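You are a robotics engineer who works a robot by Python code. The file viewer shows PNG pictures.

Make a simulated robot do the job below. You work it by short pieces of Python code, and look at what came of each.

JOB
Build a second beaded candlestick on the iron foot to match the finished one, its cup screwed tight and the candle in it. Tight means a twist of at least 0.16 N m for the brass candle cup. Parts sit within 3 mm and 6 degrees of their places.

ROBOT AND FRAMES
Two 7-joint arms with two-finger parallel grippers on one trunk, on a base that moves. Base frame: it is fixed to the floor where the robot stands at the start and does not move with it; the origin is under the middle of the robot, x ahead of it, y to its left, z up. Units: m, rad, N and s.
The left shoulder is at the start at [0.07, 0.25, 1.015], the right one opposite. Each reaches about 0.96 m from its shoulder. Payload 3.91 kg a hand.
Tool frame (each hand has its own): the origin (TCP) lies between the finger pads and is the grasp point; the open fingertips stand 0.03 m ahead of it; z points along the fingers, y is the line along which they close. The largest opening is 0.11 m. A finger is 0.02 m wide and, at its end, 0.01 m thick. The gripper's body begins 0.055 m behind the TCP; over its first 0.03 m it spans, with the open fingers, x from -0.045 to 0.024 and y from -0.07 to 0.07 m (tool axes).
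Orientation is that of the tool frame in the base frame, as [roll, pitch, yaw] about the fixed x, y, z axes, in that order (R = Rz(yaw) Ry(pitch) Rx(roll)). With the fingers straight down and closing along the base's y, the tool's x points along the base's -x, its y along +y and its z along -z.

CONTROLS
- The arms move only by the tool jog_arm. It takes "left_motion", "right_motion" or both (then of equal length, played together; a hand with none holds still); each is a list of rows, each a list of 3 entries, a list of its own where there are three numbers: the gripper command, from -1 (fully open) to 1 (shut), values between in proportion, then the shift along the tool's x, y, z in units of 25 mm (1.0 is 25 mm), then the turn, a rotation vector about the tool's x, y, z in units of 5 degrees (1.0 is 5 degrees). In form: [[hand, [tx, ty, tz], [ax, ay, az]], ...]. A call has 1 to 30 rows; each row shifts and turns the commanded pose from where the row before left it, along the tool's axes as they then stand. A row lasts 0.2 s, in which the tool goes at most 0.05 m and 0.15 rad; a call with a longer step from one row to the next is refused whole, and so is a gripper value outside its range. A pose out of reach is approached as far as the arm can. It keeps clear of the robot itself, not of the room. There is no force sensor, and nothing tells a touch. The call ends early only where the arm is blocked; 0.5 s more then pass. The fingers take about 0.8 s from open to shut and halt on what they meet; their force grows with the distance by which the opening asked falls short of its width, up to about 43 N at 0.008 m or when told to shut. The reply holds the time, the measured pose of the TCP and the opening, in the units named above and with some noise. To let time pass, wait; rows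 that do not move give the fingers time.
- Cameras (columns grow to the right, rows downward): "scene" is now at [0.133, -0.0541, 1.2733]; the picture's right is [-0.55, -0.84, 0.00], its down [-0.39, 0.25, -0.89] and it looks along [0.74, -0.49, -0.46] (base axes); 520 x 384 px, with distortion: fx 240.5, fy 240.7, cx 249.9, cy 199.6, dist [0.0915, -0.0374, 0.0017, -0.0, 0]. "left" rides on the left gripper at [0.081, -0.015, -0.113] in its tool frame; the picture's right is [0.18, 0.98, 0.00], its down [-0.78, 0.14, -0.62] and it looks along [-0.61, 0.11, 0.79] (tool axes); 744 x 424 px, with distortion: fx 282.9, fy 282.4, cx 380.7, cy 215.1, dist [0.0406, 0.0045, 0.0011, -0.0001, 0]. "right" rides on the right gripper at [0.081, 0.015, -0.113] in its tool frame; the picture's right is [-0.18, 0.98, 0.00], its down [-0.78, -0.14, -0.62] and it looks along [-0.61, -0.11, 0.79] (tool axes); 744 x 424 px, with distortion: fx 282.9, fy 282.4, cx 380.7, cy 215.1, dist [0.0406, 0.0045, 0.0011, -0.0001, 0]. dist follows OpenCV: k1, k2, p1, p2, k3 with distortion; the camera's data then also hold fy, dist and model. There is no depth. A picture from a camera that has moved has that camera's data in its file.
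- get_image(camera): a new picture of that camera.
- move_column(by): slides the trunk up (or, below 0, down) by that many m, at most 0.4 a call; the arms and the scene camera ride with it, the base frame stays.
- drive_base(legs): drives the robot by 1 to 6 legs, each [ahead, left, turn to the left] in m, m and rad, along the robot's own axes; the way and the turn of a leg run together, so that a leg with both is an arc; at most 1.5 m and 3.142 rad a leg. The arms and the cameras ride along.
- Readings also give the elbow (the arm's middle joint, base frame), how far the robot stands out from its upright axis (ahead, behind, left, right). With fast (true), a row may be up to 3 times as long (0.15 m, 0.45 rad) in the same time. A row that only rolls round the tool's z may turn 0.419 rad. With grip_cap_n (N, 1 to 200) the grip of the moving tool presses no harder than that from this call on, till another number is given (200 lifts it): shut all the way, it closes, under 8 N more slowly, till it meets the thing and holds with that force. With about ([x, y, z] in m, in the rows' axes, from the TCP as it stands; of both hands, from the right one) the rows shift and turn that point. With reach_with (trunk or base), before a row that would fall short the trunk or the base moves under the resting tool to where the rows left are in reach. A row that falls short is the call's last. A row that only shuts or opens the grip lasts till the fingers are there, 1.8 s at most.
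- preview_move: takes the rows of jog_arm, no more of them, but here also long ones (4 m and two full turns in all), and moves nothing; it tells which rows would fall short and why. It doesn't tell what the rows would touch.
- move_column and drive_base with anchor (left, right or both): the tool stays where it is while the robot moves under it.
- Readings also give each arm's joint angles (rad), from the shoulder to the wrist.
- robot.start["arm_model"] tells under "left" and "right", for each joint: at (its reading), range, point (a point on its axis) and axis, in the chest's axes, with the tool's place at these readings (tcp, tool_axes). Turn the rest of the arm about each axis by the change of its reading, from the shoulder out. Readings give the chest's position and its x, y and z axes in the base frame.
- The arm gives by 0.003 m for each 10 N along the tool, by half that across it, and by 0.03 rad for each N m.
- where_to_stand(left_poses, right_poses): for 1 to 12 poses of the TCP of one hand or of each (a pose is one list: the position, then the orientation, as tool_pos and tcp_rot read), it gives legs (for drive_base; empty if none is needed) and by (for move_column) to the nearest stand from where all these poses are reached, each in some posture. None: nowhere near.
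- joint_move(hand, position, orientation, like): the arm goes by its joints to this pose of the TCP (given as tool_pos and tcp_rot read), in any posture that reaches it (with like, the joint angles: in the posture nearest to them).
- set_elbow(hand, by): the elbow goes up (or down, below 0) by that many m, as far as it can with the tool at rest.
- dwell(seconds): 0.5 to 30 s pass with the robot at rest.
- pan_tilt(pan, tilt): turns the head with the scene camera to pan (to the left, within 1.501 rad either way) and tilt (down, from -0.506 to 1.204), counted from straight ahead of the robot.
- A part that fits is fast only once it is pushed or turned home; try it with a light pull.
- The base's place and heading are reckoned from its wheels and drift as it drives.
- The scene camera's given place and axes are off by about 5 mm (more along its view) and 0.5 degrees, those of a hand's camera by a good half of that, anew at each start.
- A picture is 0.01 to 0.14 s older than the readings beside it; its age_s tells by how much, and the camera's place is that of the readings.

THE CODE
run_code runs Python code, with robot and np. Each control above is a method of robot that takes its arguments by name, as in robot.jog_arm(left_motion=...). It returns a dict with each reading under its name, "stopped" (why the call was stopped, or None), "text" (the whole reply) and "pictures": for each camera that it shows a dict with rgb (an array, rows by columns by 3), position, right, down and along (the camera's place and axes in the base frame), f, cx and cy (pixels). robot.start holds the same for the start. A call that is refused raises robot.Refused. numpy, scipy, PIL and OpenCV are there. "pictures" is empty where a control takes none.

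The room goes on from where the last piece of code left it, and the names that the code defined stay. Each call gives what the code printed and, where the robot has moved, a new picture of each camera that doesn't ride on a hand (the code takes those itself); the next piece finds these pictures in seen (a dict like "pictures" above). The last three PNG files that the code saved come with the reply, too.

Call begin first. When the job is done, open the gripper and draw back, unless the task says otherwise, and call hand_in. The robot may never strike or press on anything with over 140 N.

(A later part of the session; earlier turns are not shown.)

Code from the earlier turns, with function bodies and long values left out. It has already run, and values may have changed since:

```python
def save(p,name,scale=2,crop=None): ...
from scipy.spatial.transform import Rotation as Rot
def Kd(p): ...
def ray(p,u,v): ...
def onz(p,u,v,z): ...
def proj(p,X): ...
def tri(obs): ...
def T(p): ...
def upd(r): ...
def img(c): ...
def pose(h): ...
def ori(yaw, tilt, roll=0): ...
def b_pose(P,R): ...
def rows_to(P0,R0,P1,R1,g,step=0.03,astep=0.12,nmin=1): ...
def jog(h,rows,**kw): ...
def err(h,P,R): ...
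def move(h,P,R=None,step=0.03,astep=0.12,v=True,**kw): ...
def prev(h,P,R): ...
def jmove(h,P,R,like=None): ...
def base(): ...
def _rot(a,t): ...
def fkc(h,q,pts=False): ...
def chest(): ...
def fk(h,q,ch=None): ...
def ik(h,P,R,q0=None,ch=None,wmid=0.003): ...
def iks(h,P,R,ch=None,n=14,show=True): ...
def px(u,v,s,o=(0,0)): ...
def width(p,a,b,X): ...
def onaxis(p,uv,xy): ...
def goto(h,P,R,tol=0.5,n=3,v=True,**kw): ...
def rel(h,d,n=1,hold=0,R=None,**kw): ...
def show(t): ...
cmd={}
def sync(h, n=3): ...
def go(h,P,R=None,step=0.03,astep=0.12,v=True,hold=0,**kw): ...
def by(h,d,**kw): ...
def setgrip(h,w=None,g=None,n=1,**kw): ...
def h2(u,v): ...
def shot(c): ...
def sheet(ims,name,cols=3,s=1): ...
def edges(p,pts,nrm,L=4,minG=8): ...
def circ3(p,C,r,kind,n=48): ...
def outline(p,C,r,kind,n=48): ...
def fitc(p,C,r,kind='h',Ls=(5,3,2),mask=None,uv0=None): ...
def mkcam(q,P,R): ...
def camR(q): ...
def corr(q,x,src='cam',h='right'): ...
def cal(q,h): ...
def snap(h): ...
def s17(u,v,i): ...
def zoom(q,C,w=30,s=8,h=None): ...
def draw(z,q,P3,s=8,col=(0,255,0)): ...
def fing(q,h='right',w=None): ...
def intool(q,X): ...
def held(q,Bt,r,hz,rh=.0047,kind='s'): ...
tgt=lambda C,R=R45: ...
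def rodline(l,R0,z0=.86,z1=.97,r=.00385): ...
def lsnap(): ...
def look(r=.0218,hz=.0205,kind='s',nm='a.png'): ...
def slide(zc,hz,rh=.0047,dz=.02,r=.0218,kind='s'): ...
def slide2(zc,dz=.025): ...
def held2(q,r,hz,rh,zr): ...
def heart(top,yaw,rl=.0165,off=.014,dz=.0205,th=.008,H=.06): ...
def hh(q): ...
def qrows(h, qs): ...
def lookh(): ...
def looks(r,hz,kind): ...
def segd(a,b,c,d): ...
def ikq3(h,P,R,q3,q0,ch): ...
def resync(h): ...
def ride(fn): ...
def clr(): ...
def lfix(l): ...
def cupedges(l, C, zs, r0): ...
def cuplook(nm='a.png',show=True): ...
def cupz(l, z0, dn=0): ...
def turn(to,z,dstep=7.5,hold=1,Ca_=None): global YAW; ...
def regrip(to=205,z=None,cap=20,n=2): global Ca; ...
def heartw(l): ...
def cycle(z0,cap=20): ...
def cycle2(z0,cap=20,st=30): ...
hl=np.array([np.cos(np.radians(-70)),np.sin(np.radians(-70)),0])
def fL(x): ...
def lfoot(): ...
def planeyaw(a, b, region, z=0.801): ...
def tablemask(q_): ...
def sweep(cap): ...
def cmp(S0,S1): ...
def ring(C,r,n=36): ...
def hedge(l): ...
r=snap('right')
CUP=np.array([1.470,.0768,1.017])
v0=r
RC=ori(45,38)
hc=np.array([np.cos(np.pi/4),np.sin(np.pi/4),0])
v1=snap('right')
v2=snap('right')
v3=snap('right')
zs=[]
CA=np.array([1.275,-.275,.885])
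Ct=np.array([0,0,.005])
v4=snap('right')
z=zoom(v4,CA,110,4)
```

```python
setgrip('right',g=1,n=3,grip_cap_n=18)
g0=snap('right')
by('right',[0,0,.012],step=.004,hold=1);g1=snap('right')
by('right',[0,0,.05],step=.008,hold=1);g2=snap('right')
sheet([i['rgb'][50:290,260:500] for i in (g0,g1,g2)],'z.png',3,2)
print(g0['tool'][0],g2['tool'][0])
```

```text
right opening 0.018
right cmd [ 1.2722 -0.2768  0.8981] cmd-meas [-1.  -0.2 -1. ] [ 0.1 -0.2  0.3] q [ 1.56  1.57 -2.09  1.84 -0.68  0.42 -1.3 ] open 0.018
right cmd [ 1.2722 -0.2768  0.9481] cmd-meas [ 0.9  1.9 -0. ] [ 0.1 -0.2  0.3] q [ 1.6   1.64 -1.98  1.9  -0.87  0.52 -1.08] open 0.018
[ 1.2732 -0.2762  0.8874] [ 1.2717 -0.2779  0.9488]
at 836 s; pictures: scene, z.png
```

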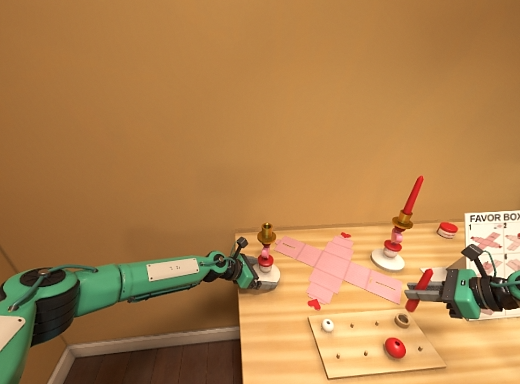

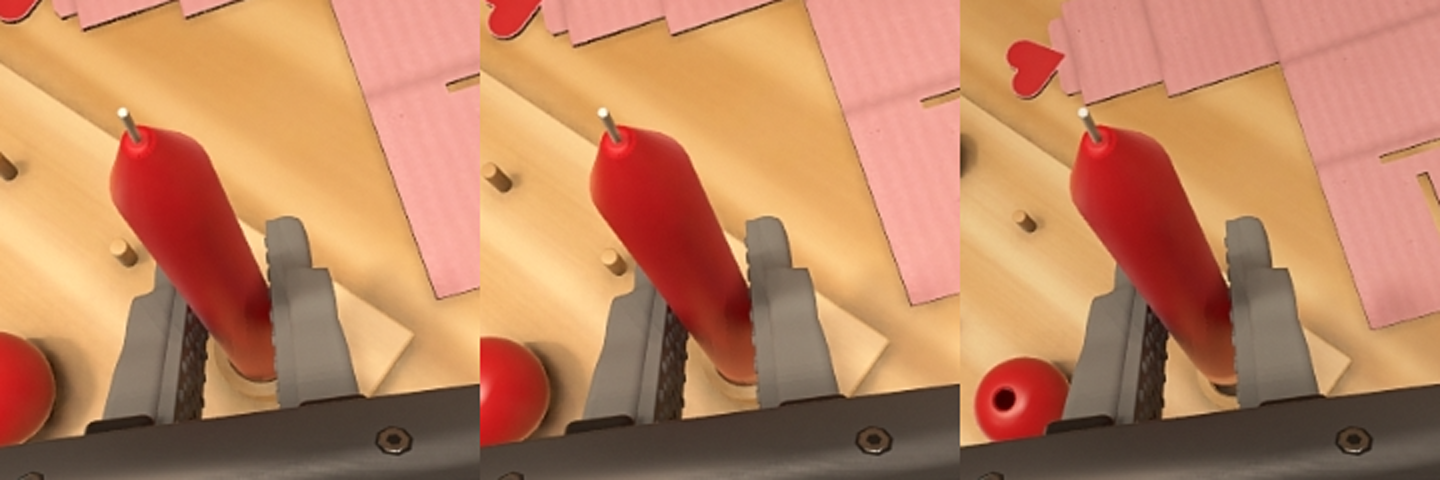

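```python
go('right',[1.272,-0.277,1.06],step=.025)
go('right',[1.36,-0.10,1.135],step=.025)
lb=snap('left')
setgrip('left',g=-1,n=2); la=snap('left')
by('left',-hl*.075+[0,0,.025],step=.012)
go('left',[1.43,0.27,0.92],ori(-65,10))
setgrip('left',w=.012)
go('left',[1.465,0.18,0.975],ori(-45,-8),step=.02,hold=1)
l=snap('left');save(l,'l.png',2);print(l['position'])
```

```text
right cmd [ 1.272 -0.277  1.06 ] cmd-meas [ 0.  -0.5 -0.6] [ 0.1 -0.2  0.3] q [ 1.68  1.71 -1.74  1.97 -1.03  0.78 -0.77] open 0.018
right cmd [ 1.36  -0.1    1.135] cmd-meas [-1.7  2.  -0.4] [-0.2  0.2  0.4] q [ 1.73  1.29 -1.64  2.02 -1.44  0.71 -0.07] open 0.018
left opening 0.1099
left cmd [1.437  0.1617 0.8516] cmd-meas [ 0.9  0.3 -0.8] [-0.   0.   0.1] q [ 1.33  0.42 -1.9   1.37 -0.71  0.2  -1.11] open 0.1099
left cmd [1.43 0.27 0.92] cmd-meas [ 2.1  0.1 -1.5] [-0.  0. -0.] q [ 0.88  0.7  -1.23  1.55 -0.61  0.35 -1.52] open 0.1099
left opening 0.0121
left cmd [1.465 0.18  0.975] cmd-meas [ 1.4  3.  -1. ] [-0.1  0.3  0.2] q [ 0.62  0.35 -0.87  1.55 -0.72 -0.   -1.74] open 0.0121
[1.389  0.2743 1.0378]
at 848 s; pictures: scene, l.png
```

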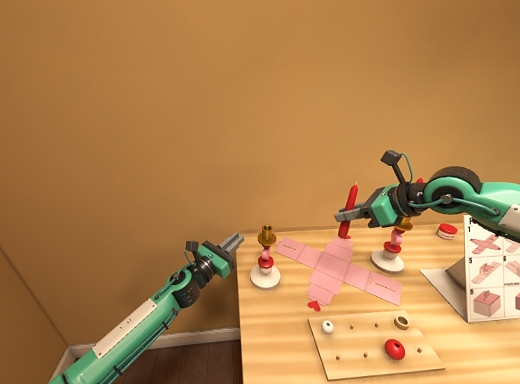

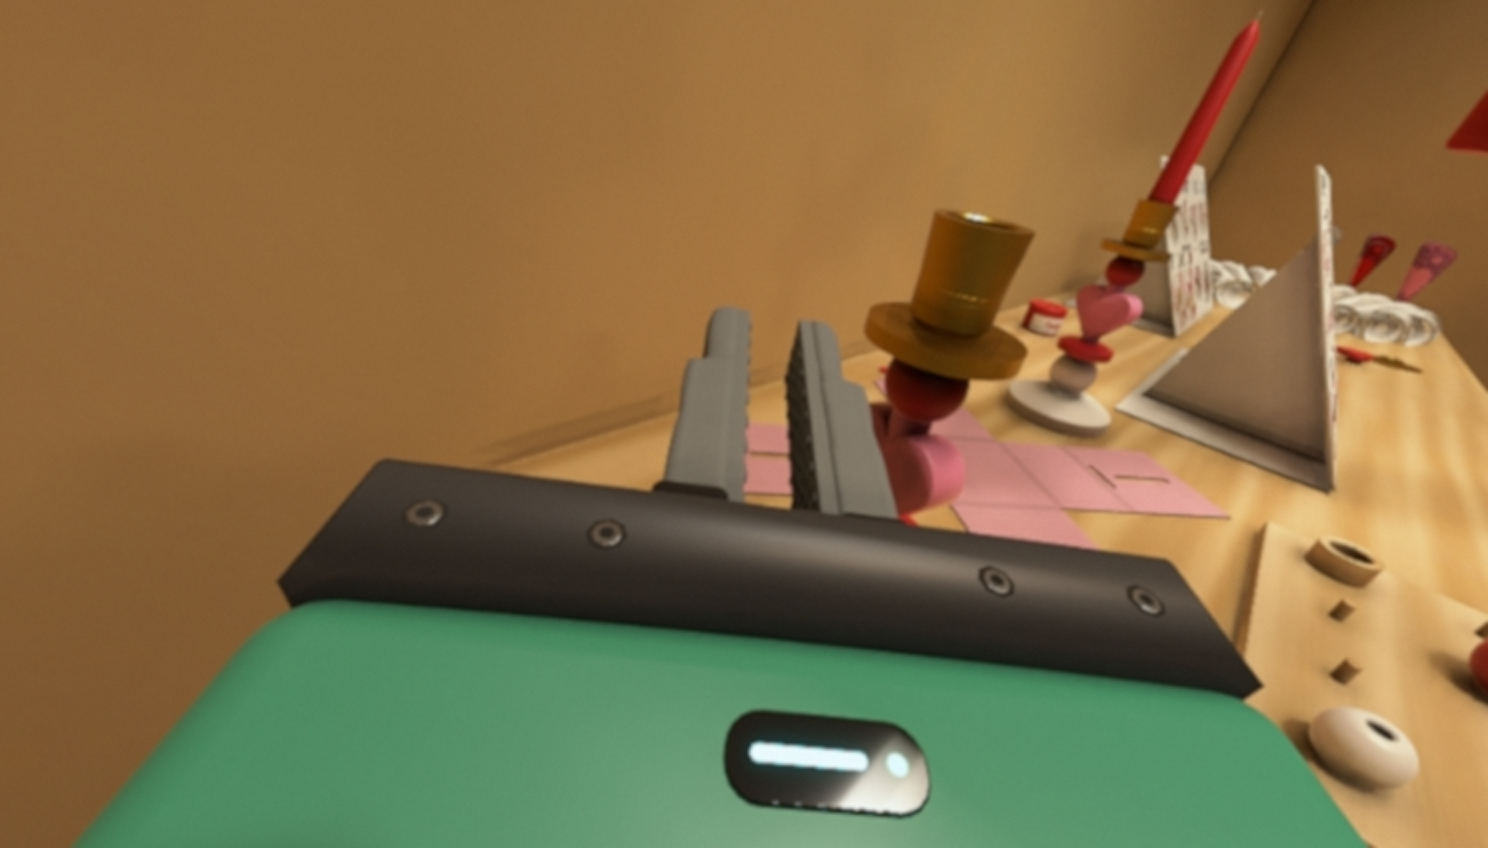

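```python
Bc=intool(g0,[1.275,-.275,.81]);Ac=g0['tool'][1].T@[0,0,1];print(Bc,Ac)
go('right',CUP+[0,0,.04]-RC@Bc+[-.001,.001,-.001],RC,step=.02)
go('right',CUP+[0,0,.018]-RC@Bc+[-.001,.001,-.001],RC,step=.008,hold=2)
def look():
    l=snap('left');r=snap('right');Pt,Rt=r['tool'];B=Pt+Rt@Bc;A=Rt@Ac
    z1=zoom(l,CUP+[0,0,.015],70,5);z2=zoom(r,CUP,35,10)
    for z,q,s in((z1,l,5),(z2,r,10)):
        draw(z,q,ring(CUP,.0162),s);draw(z,q,ring(B,.0108),s,(0,255,255))
    sheet([z1[0],z2[0]],'z.png',2);print('foot of candle',B,'axis',A);return l,r,B
l,r,B=look();save(l,'l.png',2)
```

```text
[-0.0594  0.0005  0.0496] [ 0.7855 -0.0015 -0.6189]
right cmd [1.4669 0.0764 1.1334] cmd-meas [-2.3  1.5 -1.7] [ 0.1 -0.   0.3] q [ 1.75  0.77 -1.7   1.73 -1.68  0.66  0.3 ] open 0.018
right cmd [1.4669 0.0764 1.1114] cmd-meas [-2.6  2.6 -0.9] [ 0.  -0.1  0.2] q [ 1.72  0.77 -1.71  1.74 -1.73  0.63  0.32] open 0.018
foot of candle [1.4714 0.0751 1.0347] axis [-0.0028 -0.0005  1.    ]
at 853 s; pictures: scene, z.png, l.png
```

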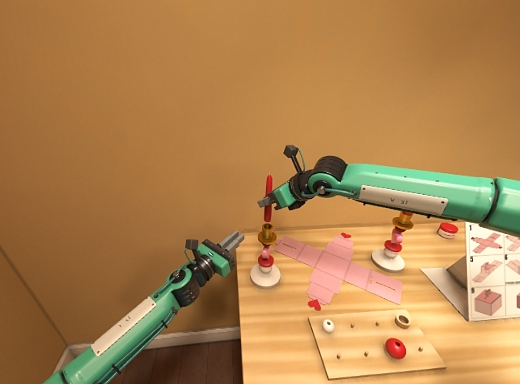

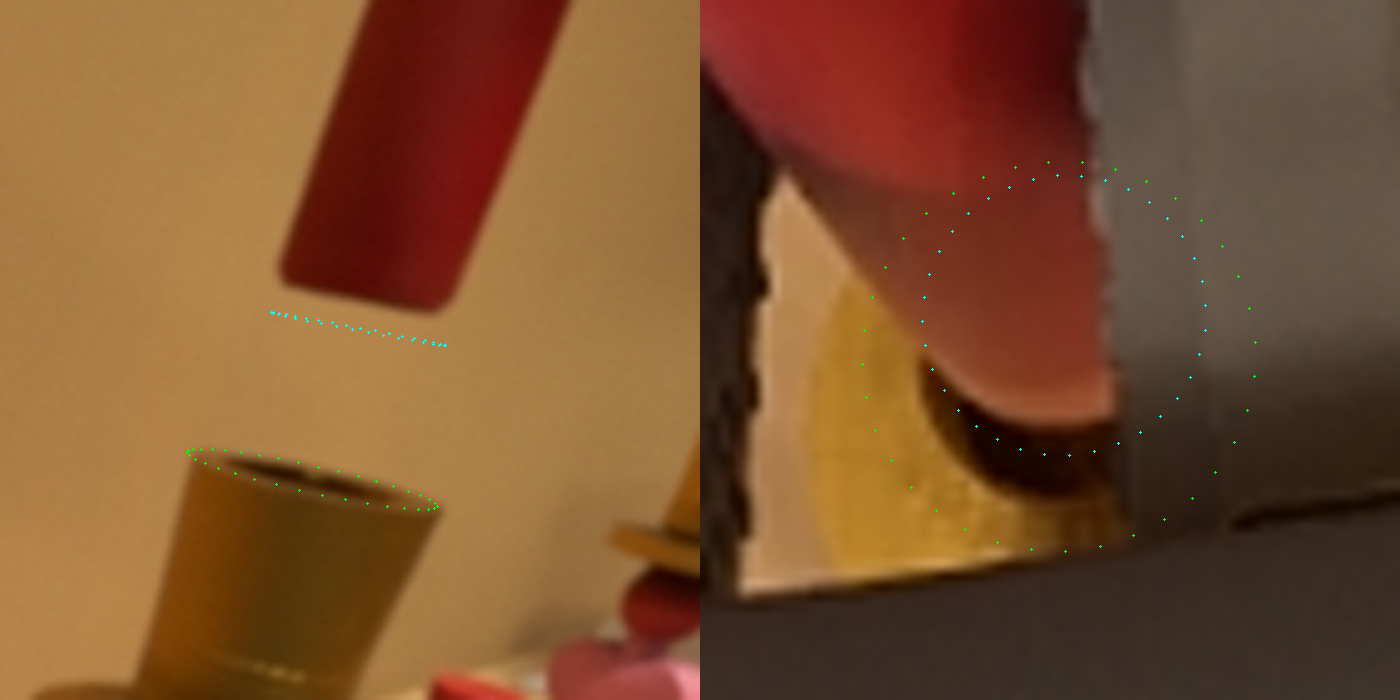

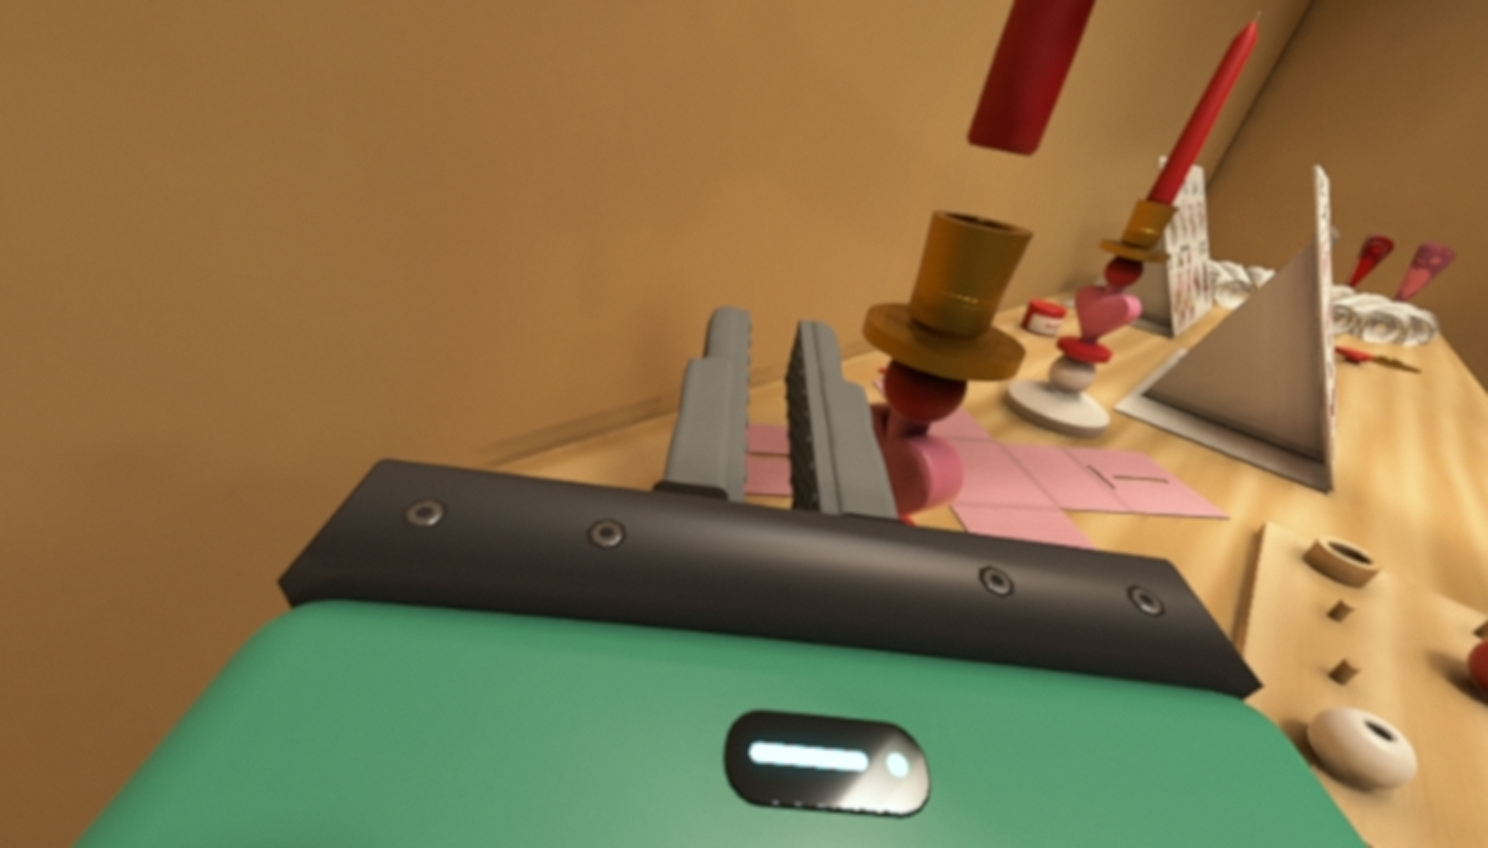

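```python
Bc=Bc+.004*Ac
def loff(l,B):
    e1,side=cupedges(l,CUP,np.linspace(1.002,1.013,8),.016)
    e2,_=cupedges(l,CUP,np.linspace(B[2]+.004,B[2]+.02,10),.0108)
    c1=np.median(e1.mean(0));c2=e2.mean(0)
    print('cup c,r',round(c1*1e3,2),round(np.median(e1[1]-e1[0])*500,2),'candle c',np.round(c2*1e3,2),'r',round(np.median(e2[1]-e2[0])*500,2),'side',side)
    return np.median(c2)-c1,side
print(loff(l,B+[0,0,.004]))
by('right',[-.001,.001,-.016],step=.005,hold=2)
l,r,B=look();print(loff(l,B))
```

```text
cup c,r -0.79 15.57 candle c [1.64 1.68 1.58 1.61 1.6  1.54 1.54 1.53 1.52 1.48] r 10.56 side [ 0.9249  0.3802 -0.    ]
(np.float64(0.002352170765776647), array([ 0.9249,  0.3802, -0.    ]))
right cmd [1.4659 0.0774 1.0954] cmd-meas [-1.5  0.5 -1.6] [ 0.1 -0.   0.3] q [ 1.68  0.77 -1.72  1.74 -1.78  0.6   0.35] open 0.018
foot of candle [1.4693 0.0786 1.0233] axis [-0.0036 -0.      1.    ]
cup c,r -0.86 15.66 candle c [1.32 1.29 1.33 1.26 1.27 1.27 1.26 1.19 1.23 1.23] r 10.72 side [ 0.9249  0.3802 -0.    ]
(np.float64(0.0021212264753819278), array([ 0.9249,  0.3802, -0.    ]))
at 854 s; pictures: scene, z.png
```

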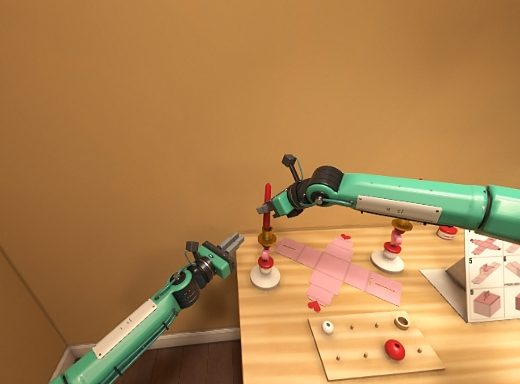

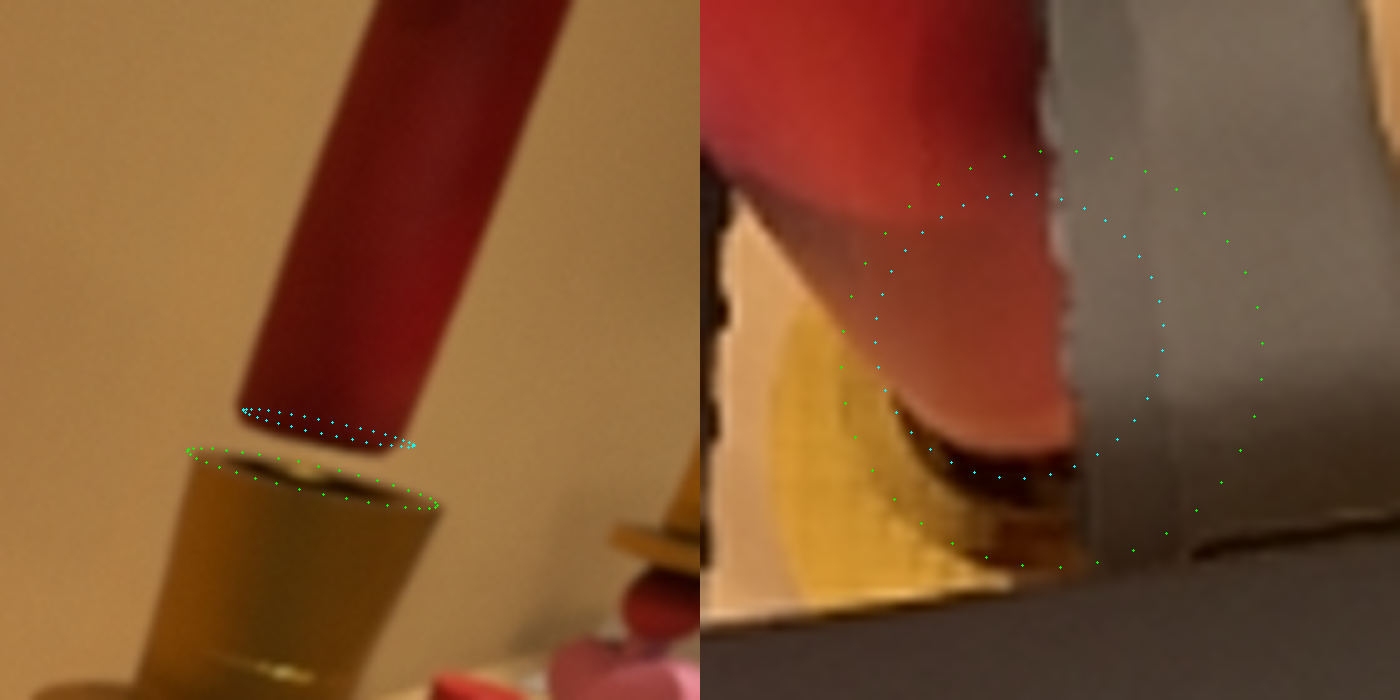

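```python
by('right',[-.0012,-.0026,0],step=.003,hold=2)
l,r,B=look();print(loff(l,B))
```

```text
right cmd [1.4647 0.0748 1.0954] cmd-meas [-1.8  0.4 -0. ] [ 0.1 -0.   0.3] q [ 1.68  0.78 -1.72  1.75 -1.78  0.6   0.35] open 0.018
foot of candle [1.4681 0.0752 1.0225] axis [-0.0035  0.0003  1.    ]
cup c,r -0.94 15.6 candle c [-1.18 -1.16 -1.17 -1.14 -1.2  -1.24 -1.27 -1.2  -1.29 -1.32] r 10.61 side [ 0.9252  0.3794 -0.    ]
(np.float64(-0.00026642831543427113), array([ 0.9252,  0.3794, -0.    ]))
at 855 s; pictures: scene, z.png
```

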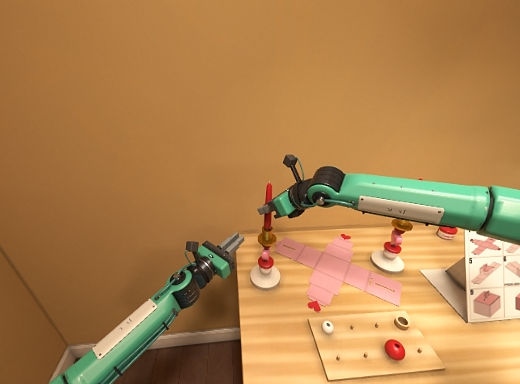

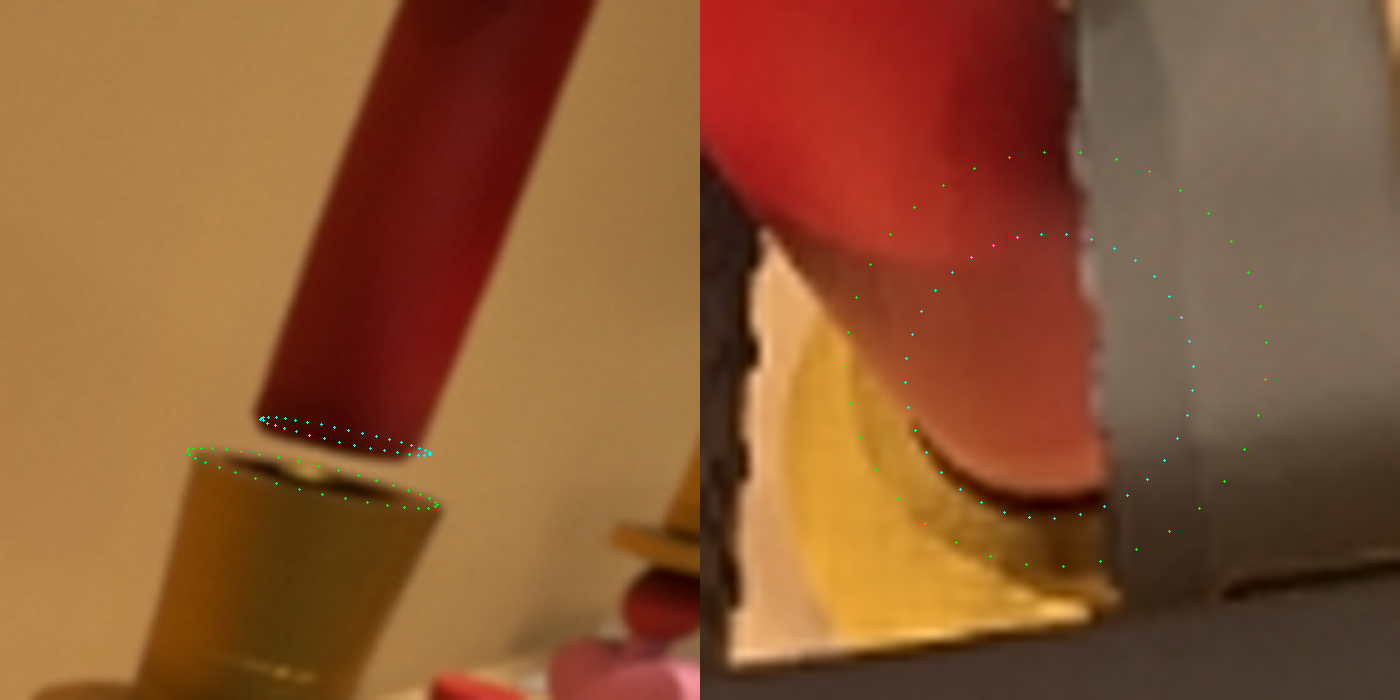

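```python
ims=[]
def stat():
    l=snap('left');r=snap('right');Pt,Rt=r['tool'];B=Pt+Rt@Bc
    e1,side=cupedges(l,CUP,np.linspace(1.002,1.013,8),.016);e2,_=cupedges(l,CUP,np.linspace(1.026,1.05,10),.0105)
    print('  B',B,'cup',round(np.median(e1.mean(0))*1e3,2),'candle',np.round(e2.mean(0)[[0,4,9]]*1e3,2),'tip px',wick(r))
    ims.append(zoom(l,CUP+[0,0,.0],50,3.5)[0]);return l,r
def wick(r):
    im=r['rgb'][85:130,300:345].astype(float);w=np.clip(im[...,2]-.8*im[...,0].clip(0,255)+20,0,None)*(im[...,2]>170);yy,xx=np.mgrid[85:130,300:345]
    return np.round([(w*xx).sum()/max(w.sum(),1e-9),(w*yy).sum()/max(w.sum(),1e-9)],1)
stat()
for dz in (.004,.004,.004):
    by('right',[0,0,-dz],step=.002,hold=1);l,r=stat()
sheet(ims,'z.png',4)
```

```text
B [1.4681 0.0752 1.0225] cup -0.93 candle [-1.16 -1.28 -1.44] tip px [321.8 105.7]
right cmd [1.4647 0.0748 1.0914] cmd-meas [-0.4  1.9  0.4] [ 0.1 -0.   0.3] q [ 1.67  0.77 -1.72  1.75 -1.79  0.6   0.35] open 0.018
  B [1.4678 0.0746 1.0179] cup -0.86 candle [-0.77 -0.9  -1.02] tip px [321.8 105.7]
right cmd [1.4647 0.0748 1.0874] cmd-meas [-1.3  0.6  1.1] [ 0.  -0.1  0.2] q [ 1.67  0.77 -1.73  1.75 -1.8   0.59  0.35] open 0.018
  B [1.4686 0.076  1.0133] cup -0.8 candle [-0.98 -1.16 -1.27] tip px [321.9 105.6]
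right cmd [1.4647 0.0748 1.0834] cmd-meas [-2.6  2.  -1.6] [ 0.  -0.1  0.3] q [ 1.66  0.78 -1.73  1.75 -1.8   0.59  0.35] open 0.018
  B [1.469  0.0746 1.0119] cup -0.91 candle [-0.98 -1.02 -1.15] tip px [322.  105.6]
at 858 s; pictures: scene, z.png
```

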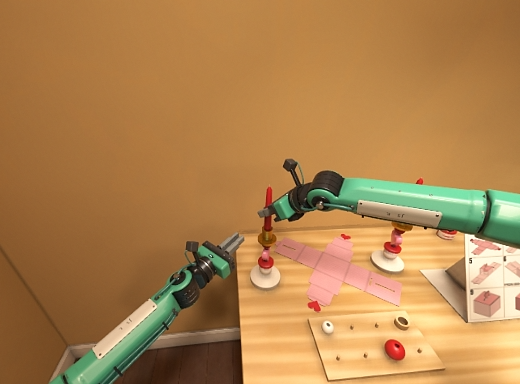

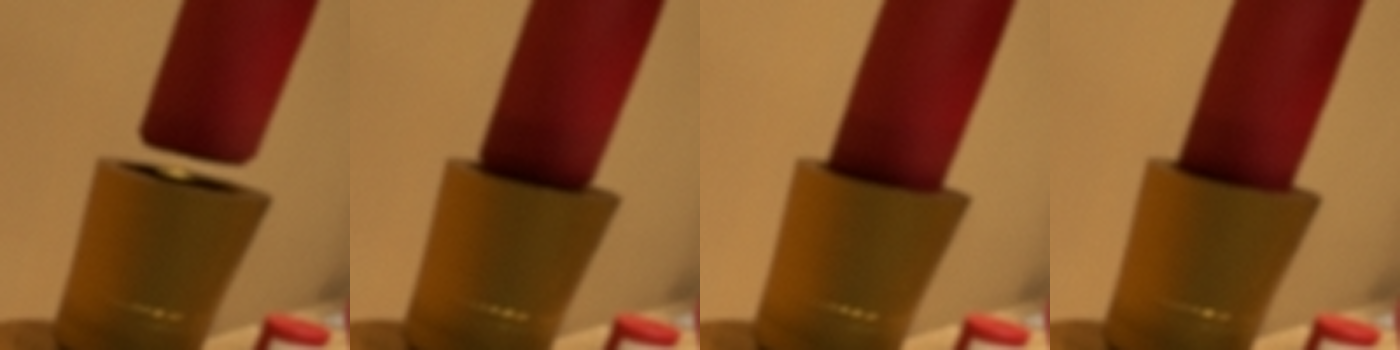

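```python
ims=[]
for k in range(5):
    by('right',[0,0,-.004],step=.002,hold=1);l,r=stat()
    if err('right',*cmd['right'])[0][2]<-4: break
ims=ims[-4:];sheet(ims,'z.png',4);save(r,'r.png',2)
```

```text
right cmd [1.4647 0.0748 1.0794] cmd-meas [-1.5  0.7 -0.1] [0.2 0.  0.3] q [ 1.66  0.77 -1.73  1.75 -1.82  0.58  0.36] open 0.018
  B [1.4685 0.075  1.0062] cup -0.9 candle [-1.38 -1.46 -1.68] tip px [322.2 105.6]
right cmd [1.4647 0.0748 1.0754] cmd-meas [-0.3  2.2 -1.2] [0.1 0.1 0.3] q [ 1.65  0.78 -1.73  1.75 -1.83  0.58  0.36] open 0.018
  B [1.4673 0.0747 1.0032] cup -0.88 candle [-1.51 -1.63 -1.84] tip px [322.3 105.7]
right cmd [1.4647 0.0748 1.0714] cmd-meas [-1.9  2.1 -0.9] [ 0.1 -0.1  0.2] q [ 1.64  0.78 -1.73  1.75 -1.82  0.57  0.36] open 0.018
  B [1.4683 0.0746 0.9988] cup -0.83 candle [-1.45 -1.49 -0.72] tip px [322.4 105.7]
right cmd [1.4647 0.0748 1.0674] cmd-meas [ 0.2  1.4 -2.7] [-0.   0.4  0.3] q [ 1.63  0.78 -1.73  1.75 -1.84  0.57  0.37] open 0.018
  B [1.4678 0.0749 0.9965] cup -0.47 candle [-1.23 -1.4  -0.91] tip px [322.4 106.2]
right cmd [1.4647 0.0748 1.0634] cmd-meas [ 0.1  1.4 -6.5] [-0.   0.3  0.3] q [ 1.63  0.78 -1.73  1.74 -1.84  0.56  0.36] open 0.018
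  B [1.4678 0.0741 0.9963] cup -0.08 candle [-0.87 -1.08 -1.12] tip px [323.  105.4]
at 862 s; pictures: scene, z.png, r.png
```

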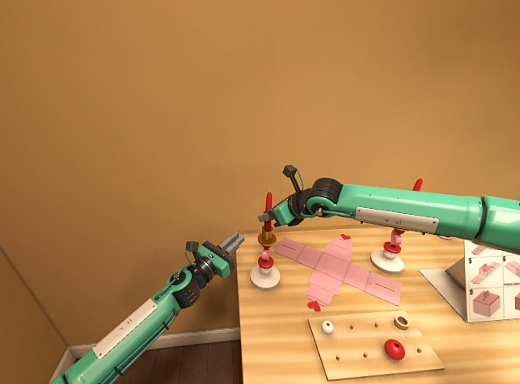

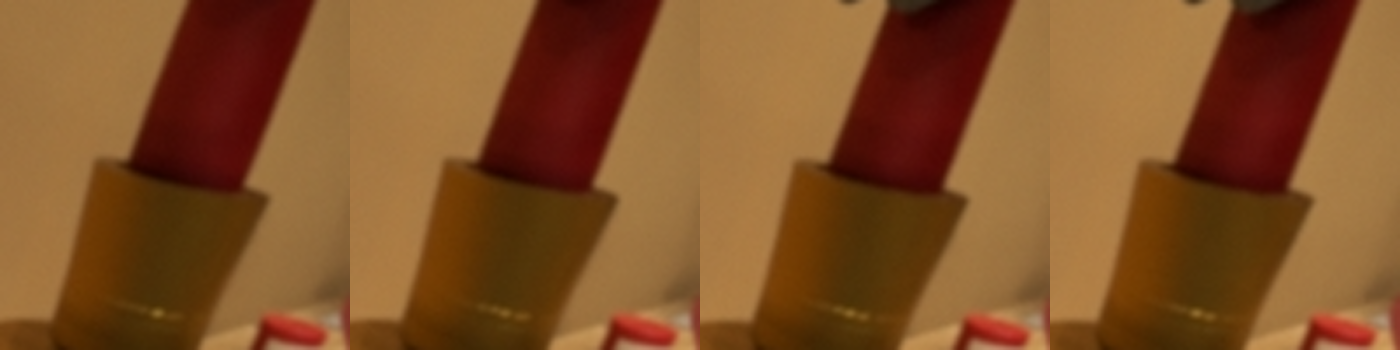

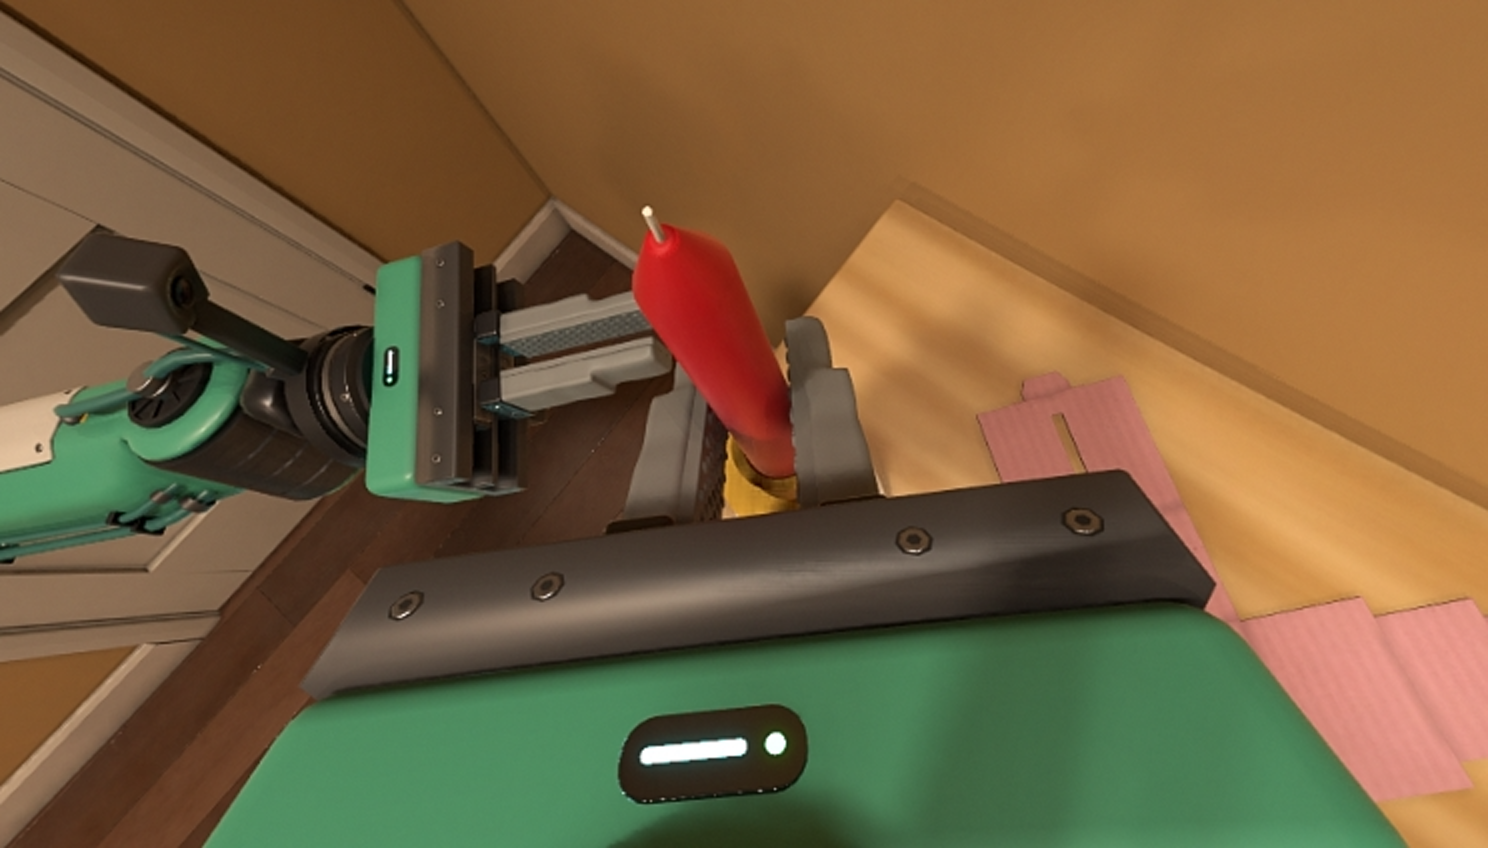

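```python
by('right',[0,0,.004],step=.002,hold=1);ims=[];stat()
setgrip('right',w=.05,n=3);l,r=stat();r_rel=r
by('right',-hc*.04,step=.01);by('right',-hc*.06+[0,0,.02],step=.02,hold=1)
l=snap('left');r=snap('right');save(l,'l.png',2);save(r,'r.png',2)
```

```text
right cmd [1.4647 0.0748 1.0674] cmd-meas [ 0.   1.6 -2.6] [-0.1  0.1  0.2] q [ 1.63  0.78 -1.73  1.75 -1.84  0.57  0.37] open 0.018
  B [1.4676 0.074  0.9964] cup -1.21 candle [-1.9  -2.08 -2.46] tip px [323.1 105.6]
right opening 0.0502
  B [1.4687 0.074  0.994 ] cup -1.02 candle [-1.33 -1.34 -1.97] tip px [324.3  89.7]
right cmd [1.4364 0.0465 1.0674] cmd-meas [-1.2  3.  -0.8] [-0.1  0.2  0.3] q [ 1.65  0.88 -1.74  1.85 -1.85  0.56  0.37] open 0.0502
right cmd [1.394  0.0041 1.0874] cmd-meas [-1.   2.7 -0.2] [-0.2  0.1  0.2] q [ 1.68  1.03 -1.73  1.99 -1.8   0.6   0.31] open 0.0502
at 867 s; pictures: scene, l.png, r.png
```

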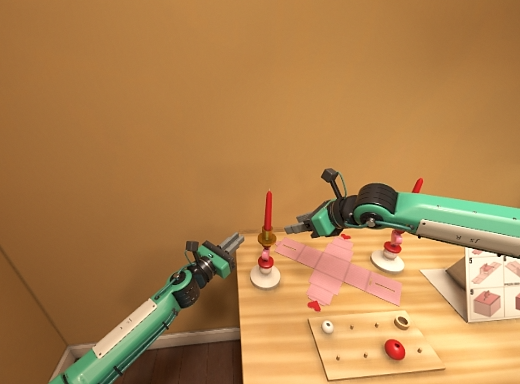

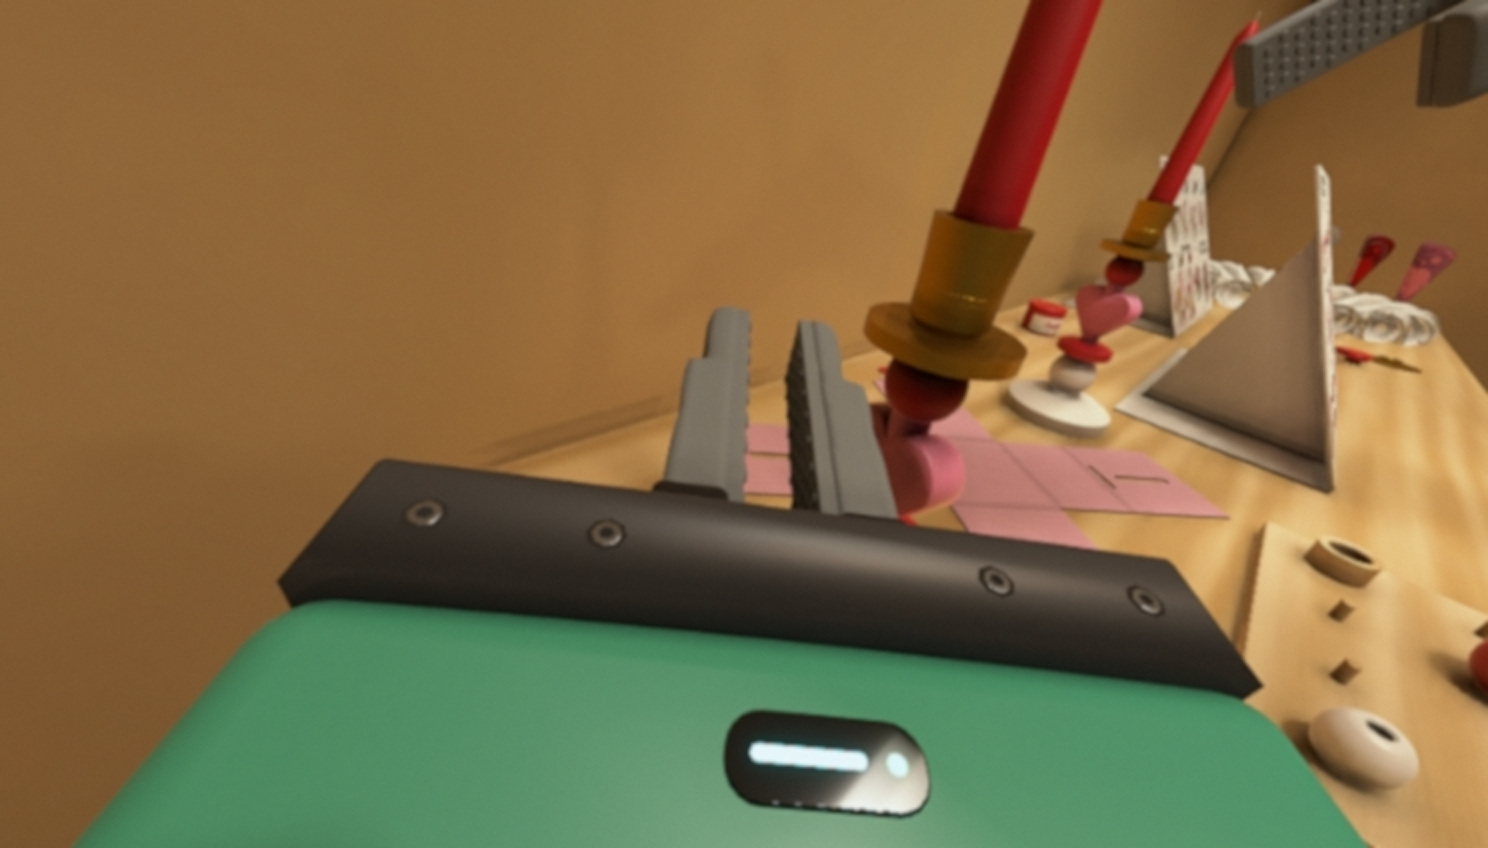

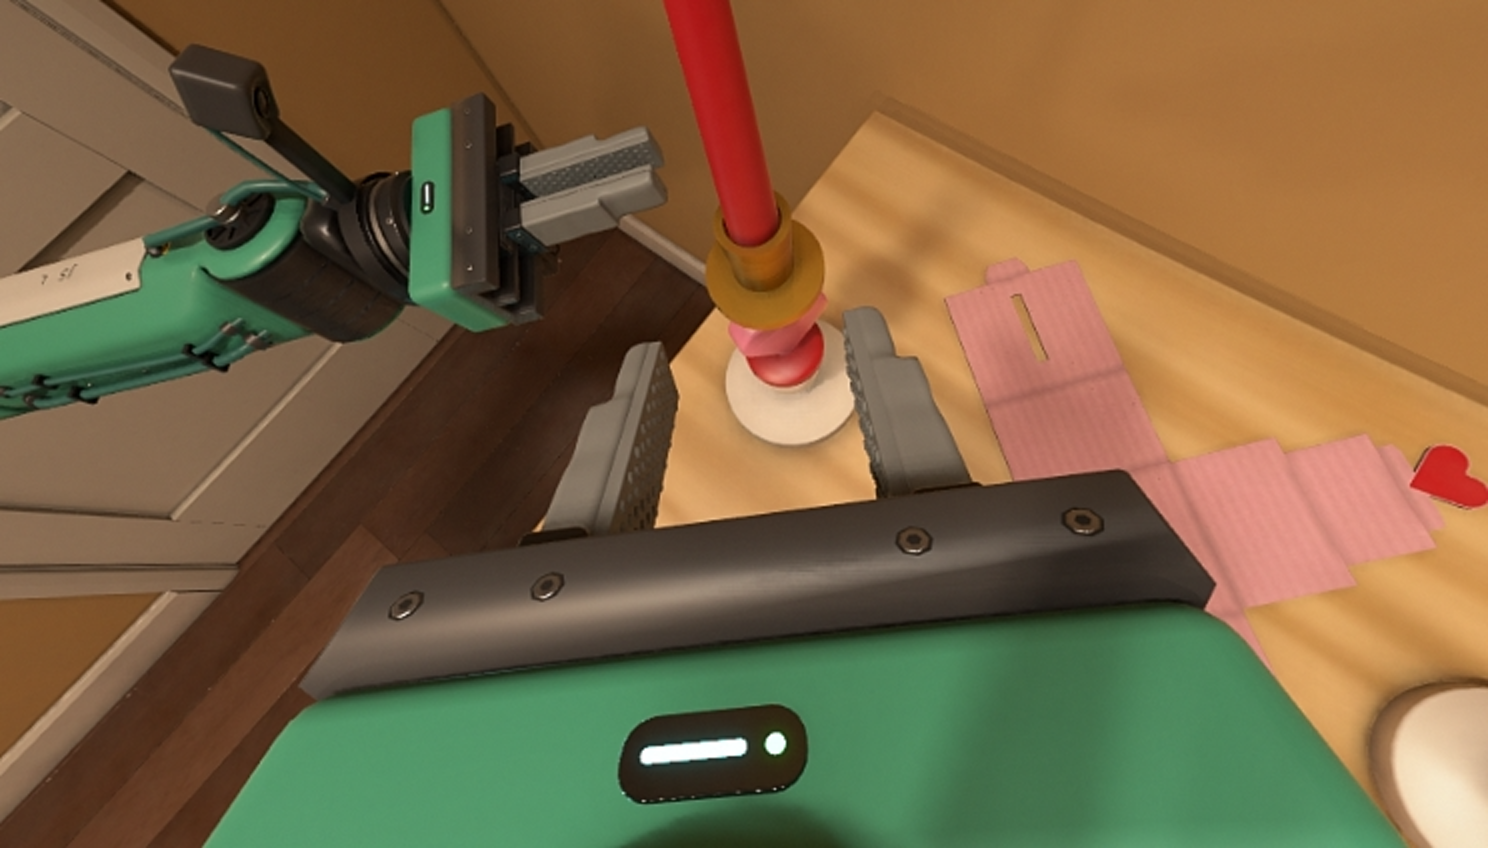

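```python
l_obs=l
by('left',[-.05,.06,0.0],step=.02)
go('left',[1.36,0.32,1.07],ori(-50,0),step=.025,hold=1)
setgrip('left',g=-1,n=2)
setgrip('right',g=-1,n=2)
go('right',[1.33,-0.12,1.14],ori(35,15),hold=1)
w1=snap('right');lw=snap('left')
save(w1,'r.png',2);save(lw,'l.png',2)
```

```text
left cmd [1.415 0.24  0.975] cmd-meas [ 2.8 -0.7 -3.4] [-0.2  0.1  0.3] q [ 0.51  0.52 -0.83  1.75 -0.71 -0.01 -1.71] open 0.0121
left cmd [1.36 0.32 1.07] cmd-meas [ 3.3 -2.1 -0.4] [ 0.3 -0.2  0.2] q [ 0.91  1.   -1.18  2.06 -0.42 -0.12 -1.54] open 0.0121
left opening 0.1101
right opening 0.1099
right cmd [ 1.33 -0.12  1.14] cmd-meas [-1.1  4.4 -0.4] [0.1 0.  0.2] q [ 1.65  1.49 -1.71  2.2  -2.12  0.23  0.53] open 0.1099
at 874 s; pictures: scene, r.png, l.png
```

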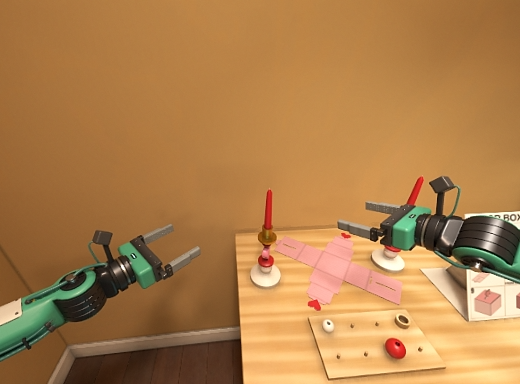

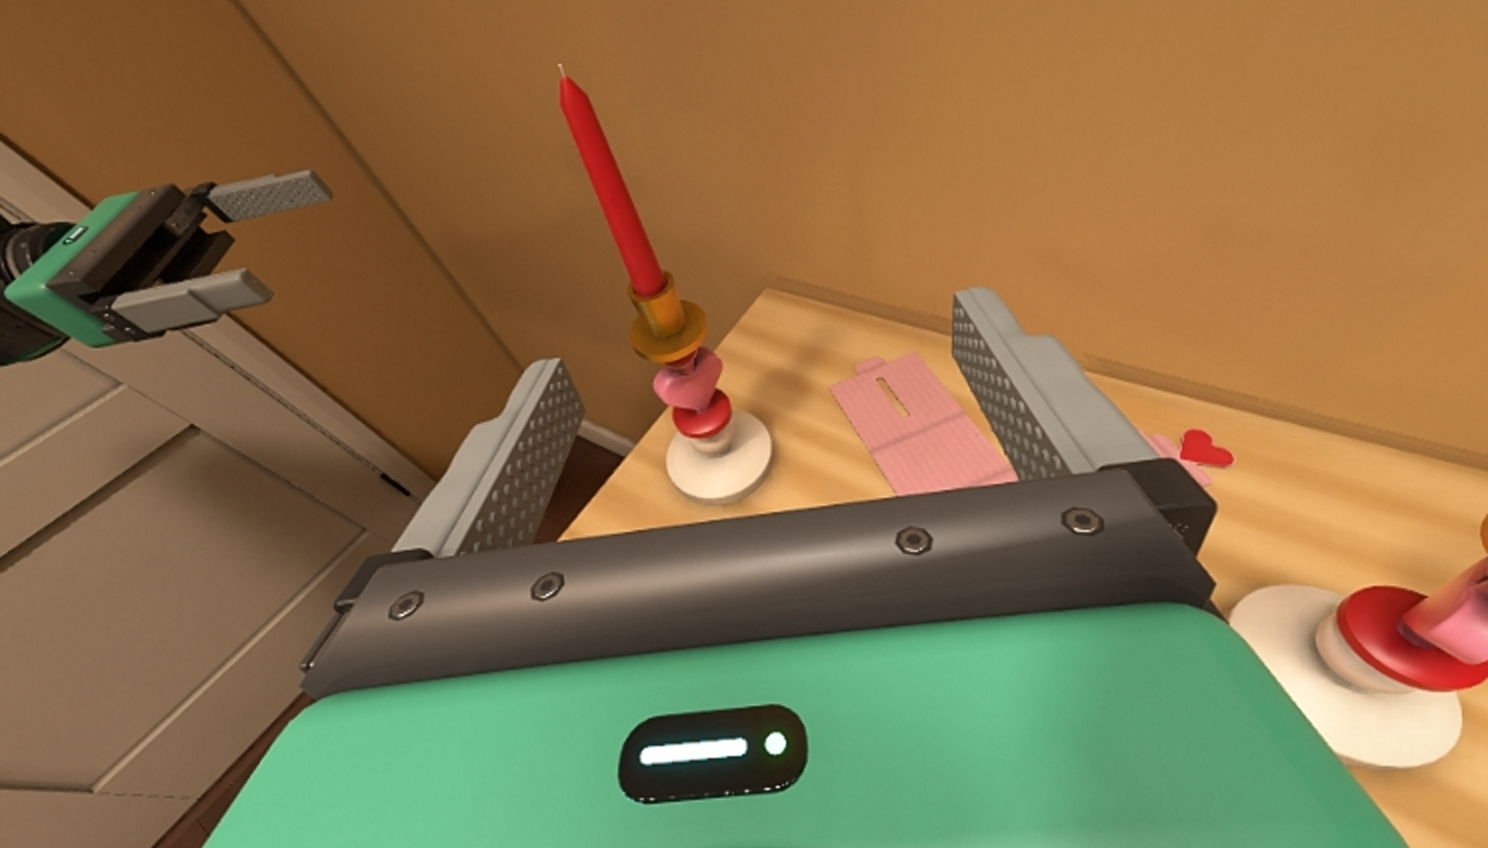

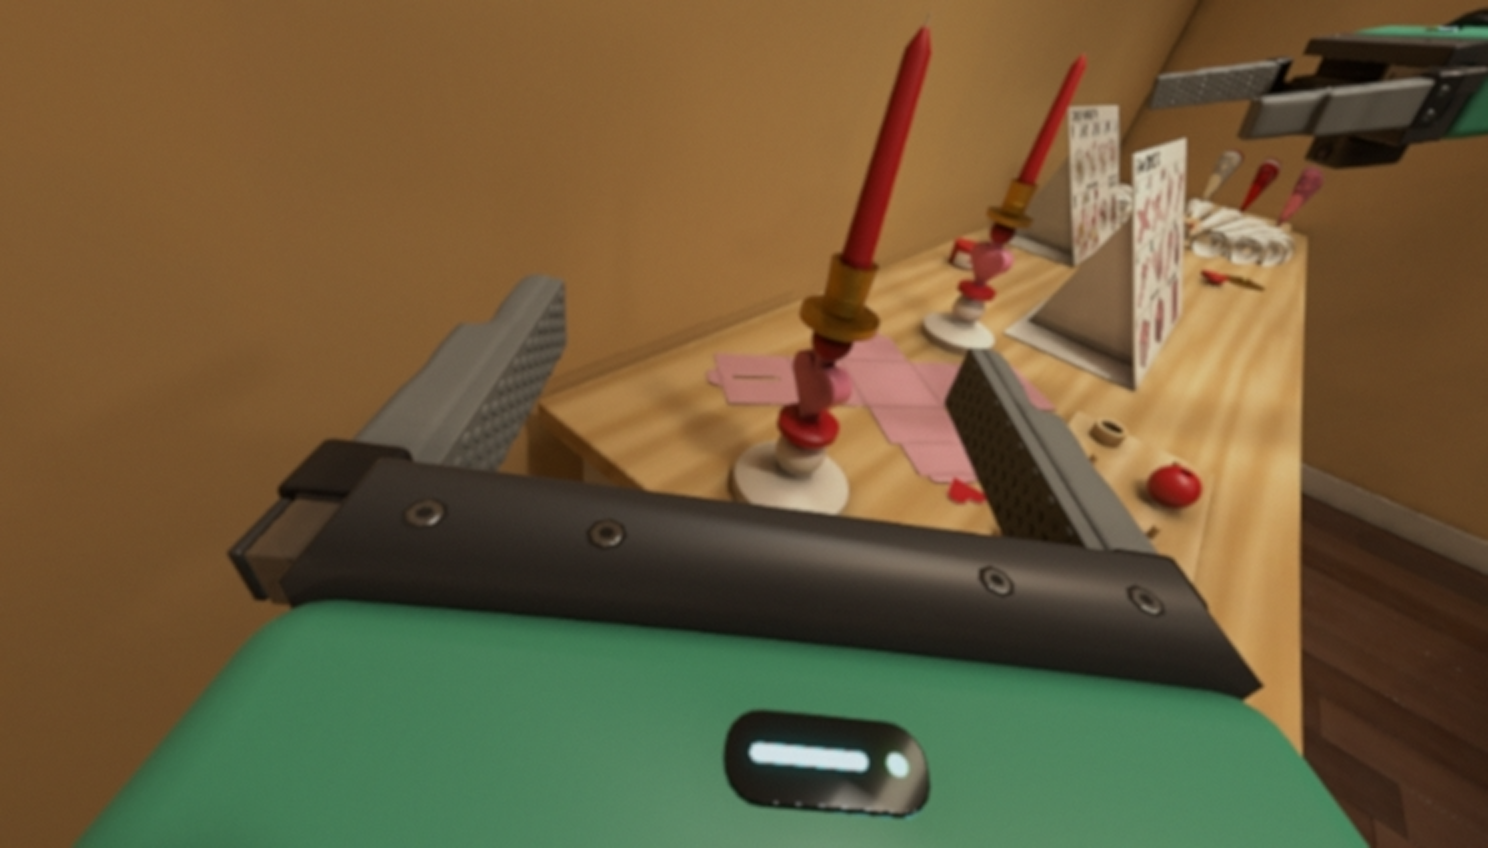

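```python
MOD=np.array([1.503,-.371]);Rz=Rot.from_euler('z',-35,degrees=True).as_matrix()
Pm=np.r_[MOD,0]+Rz@(np.array([1.33,-.12,1.14])-np.r_[CUP[:2],0]);print(Pm)
go('right',[1.29,-0.30,1.16],ori(25,20))
w2=snap('right')
pr=prev('right',Pm,ori(0,15))
if 'every row' in pr['text']:
    go('right',Pm,ori(0,15),step=.02,hold=2);w3=snap('right')
    sheet([w1['rgb'][20:270,250:410],w3['rgb'][20:270,250:410]],'z.png',2,4.5)
save(w2,'r.png',2)
```

```text
[ 1.2754 -0.4519  1.14  ]
right cmd [ 1.29 -0.3   1.16] cmd-meas [1.1 1.9 0.5] [ 0.1 -0.1  0.1] q [ 1.69  1.8  -1.63  2.06 -1.21  0.44 -0.39] open 0.1099
every row is in reach
right cmd [ 1.2754 -0.4519  1.14  ] cmd-meas [3.1 1.3 0.4] [-0.2 -0.2  0.2] q [ 1.58  1.92 -1.63  1.94 -1.74  0.22  0.16] open 0.1099
at 878 s; pictures: scene, z.png, r.png
```

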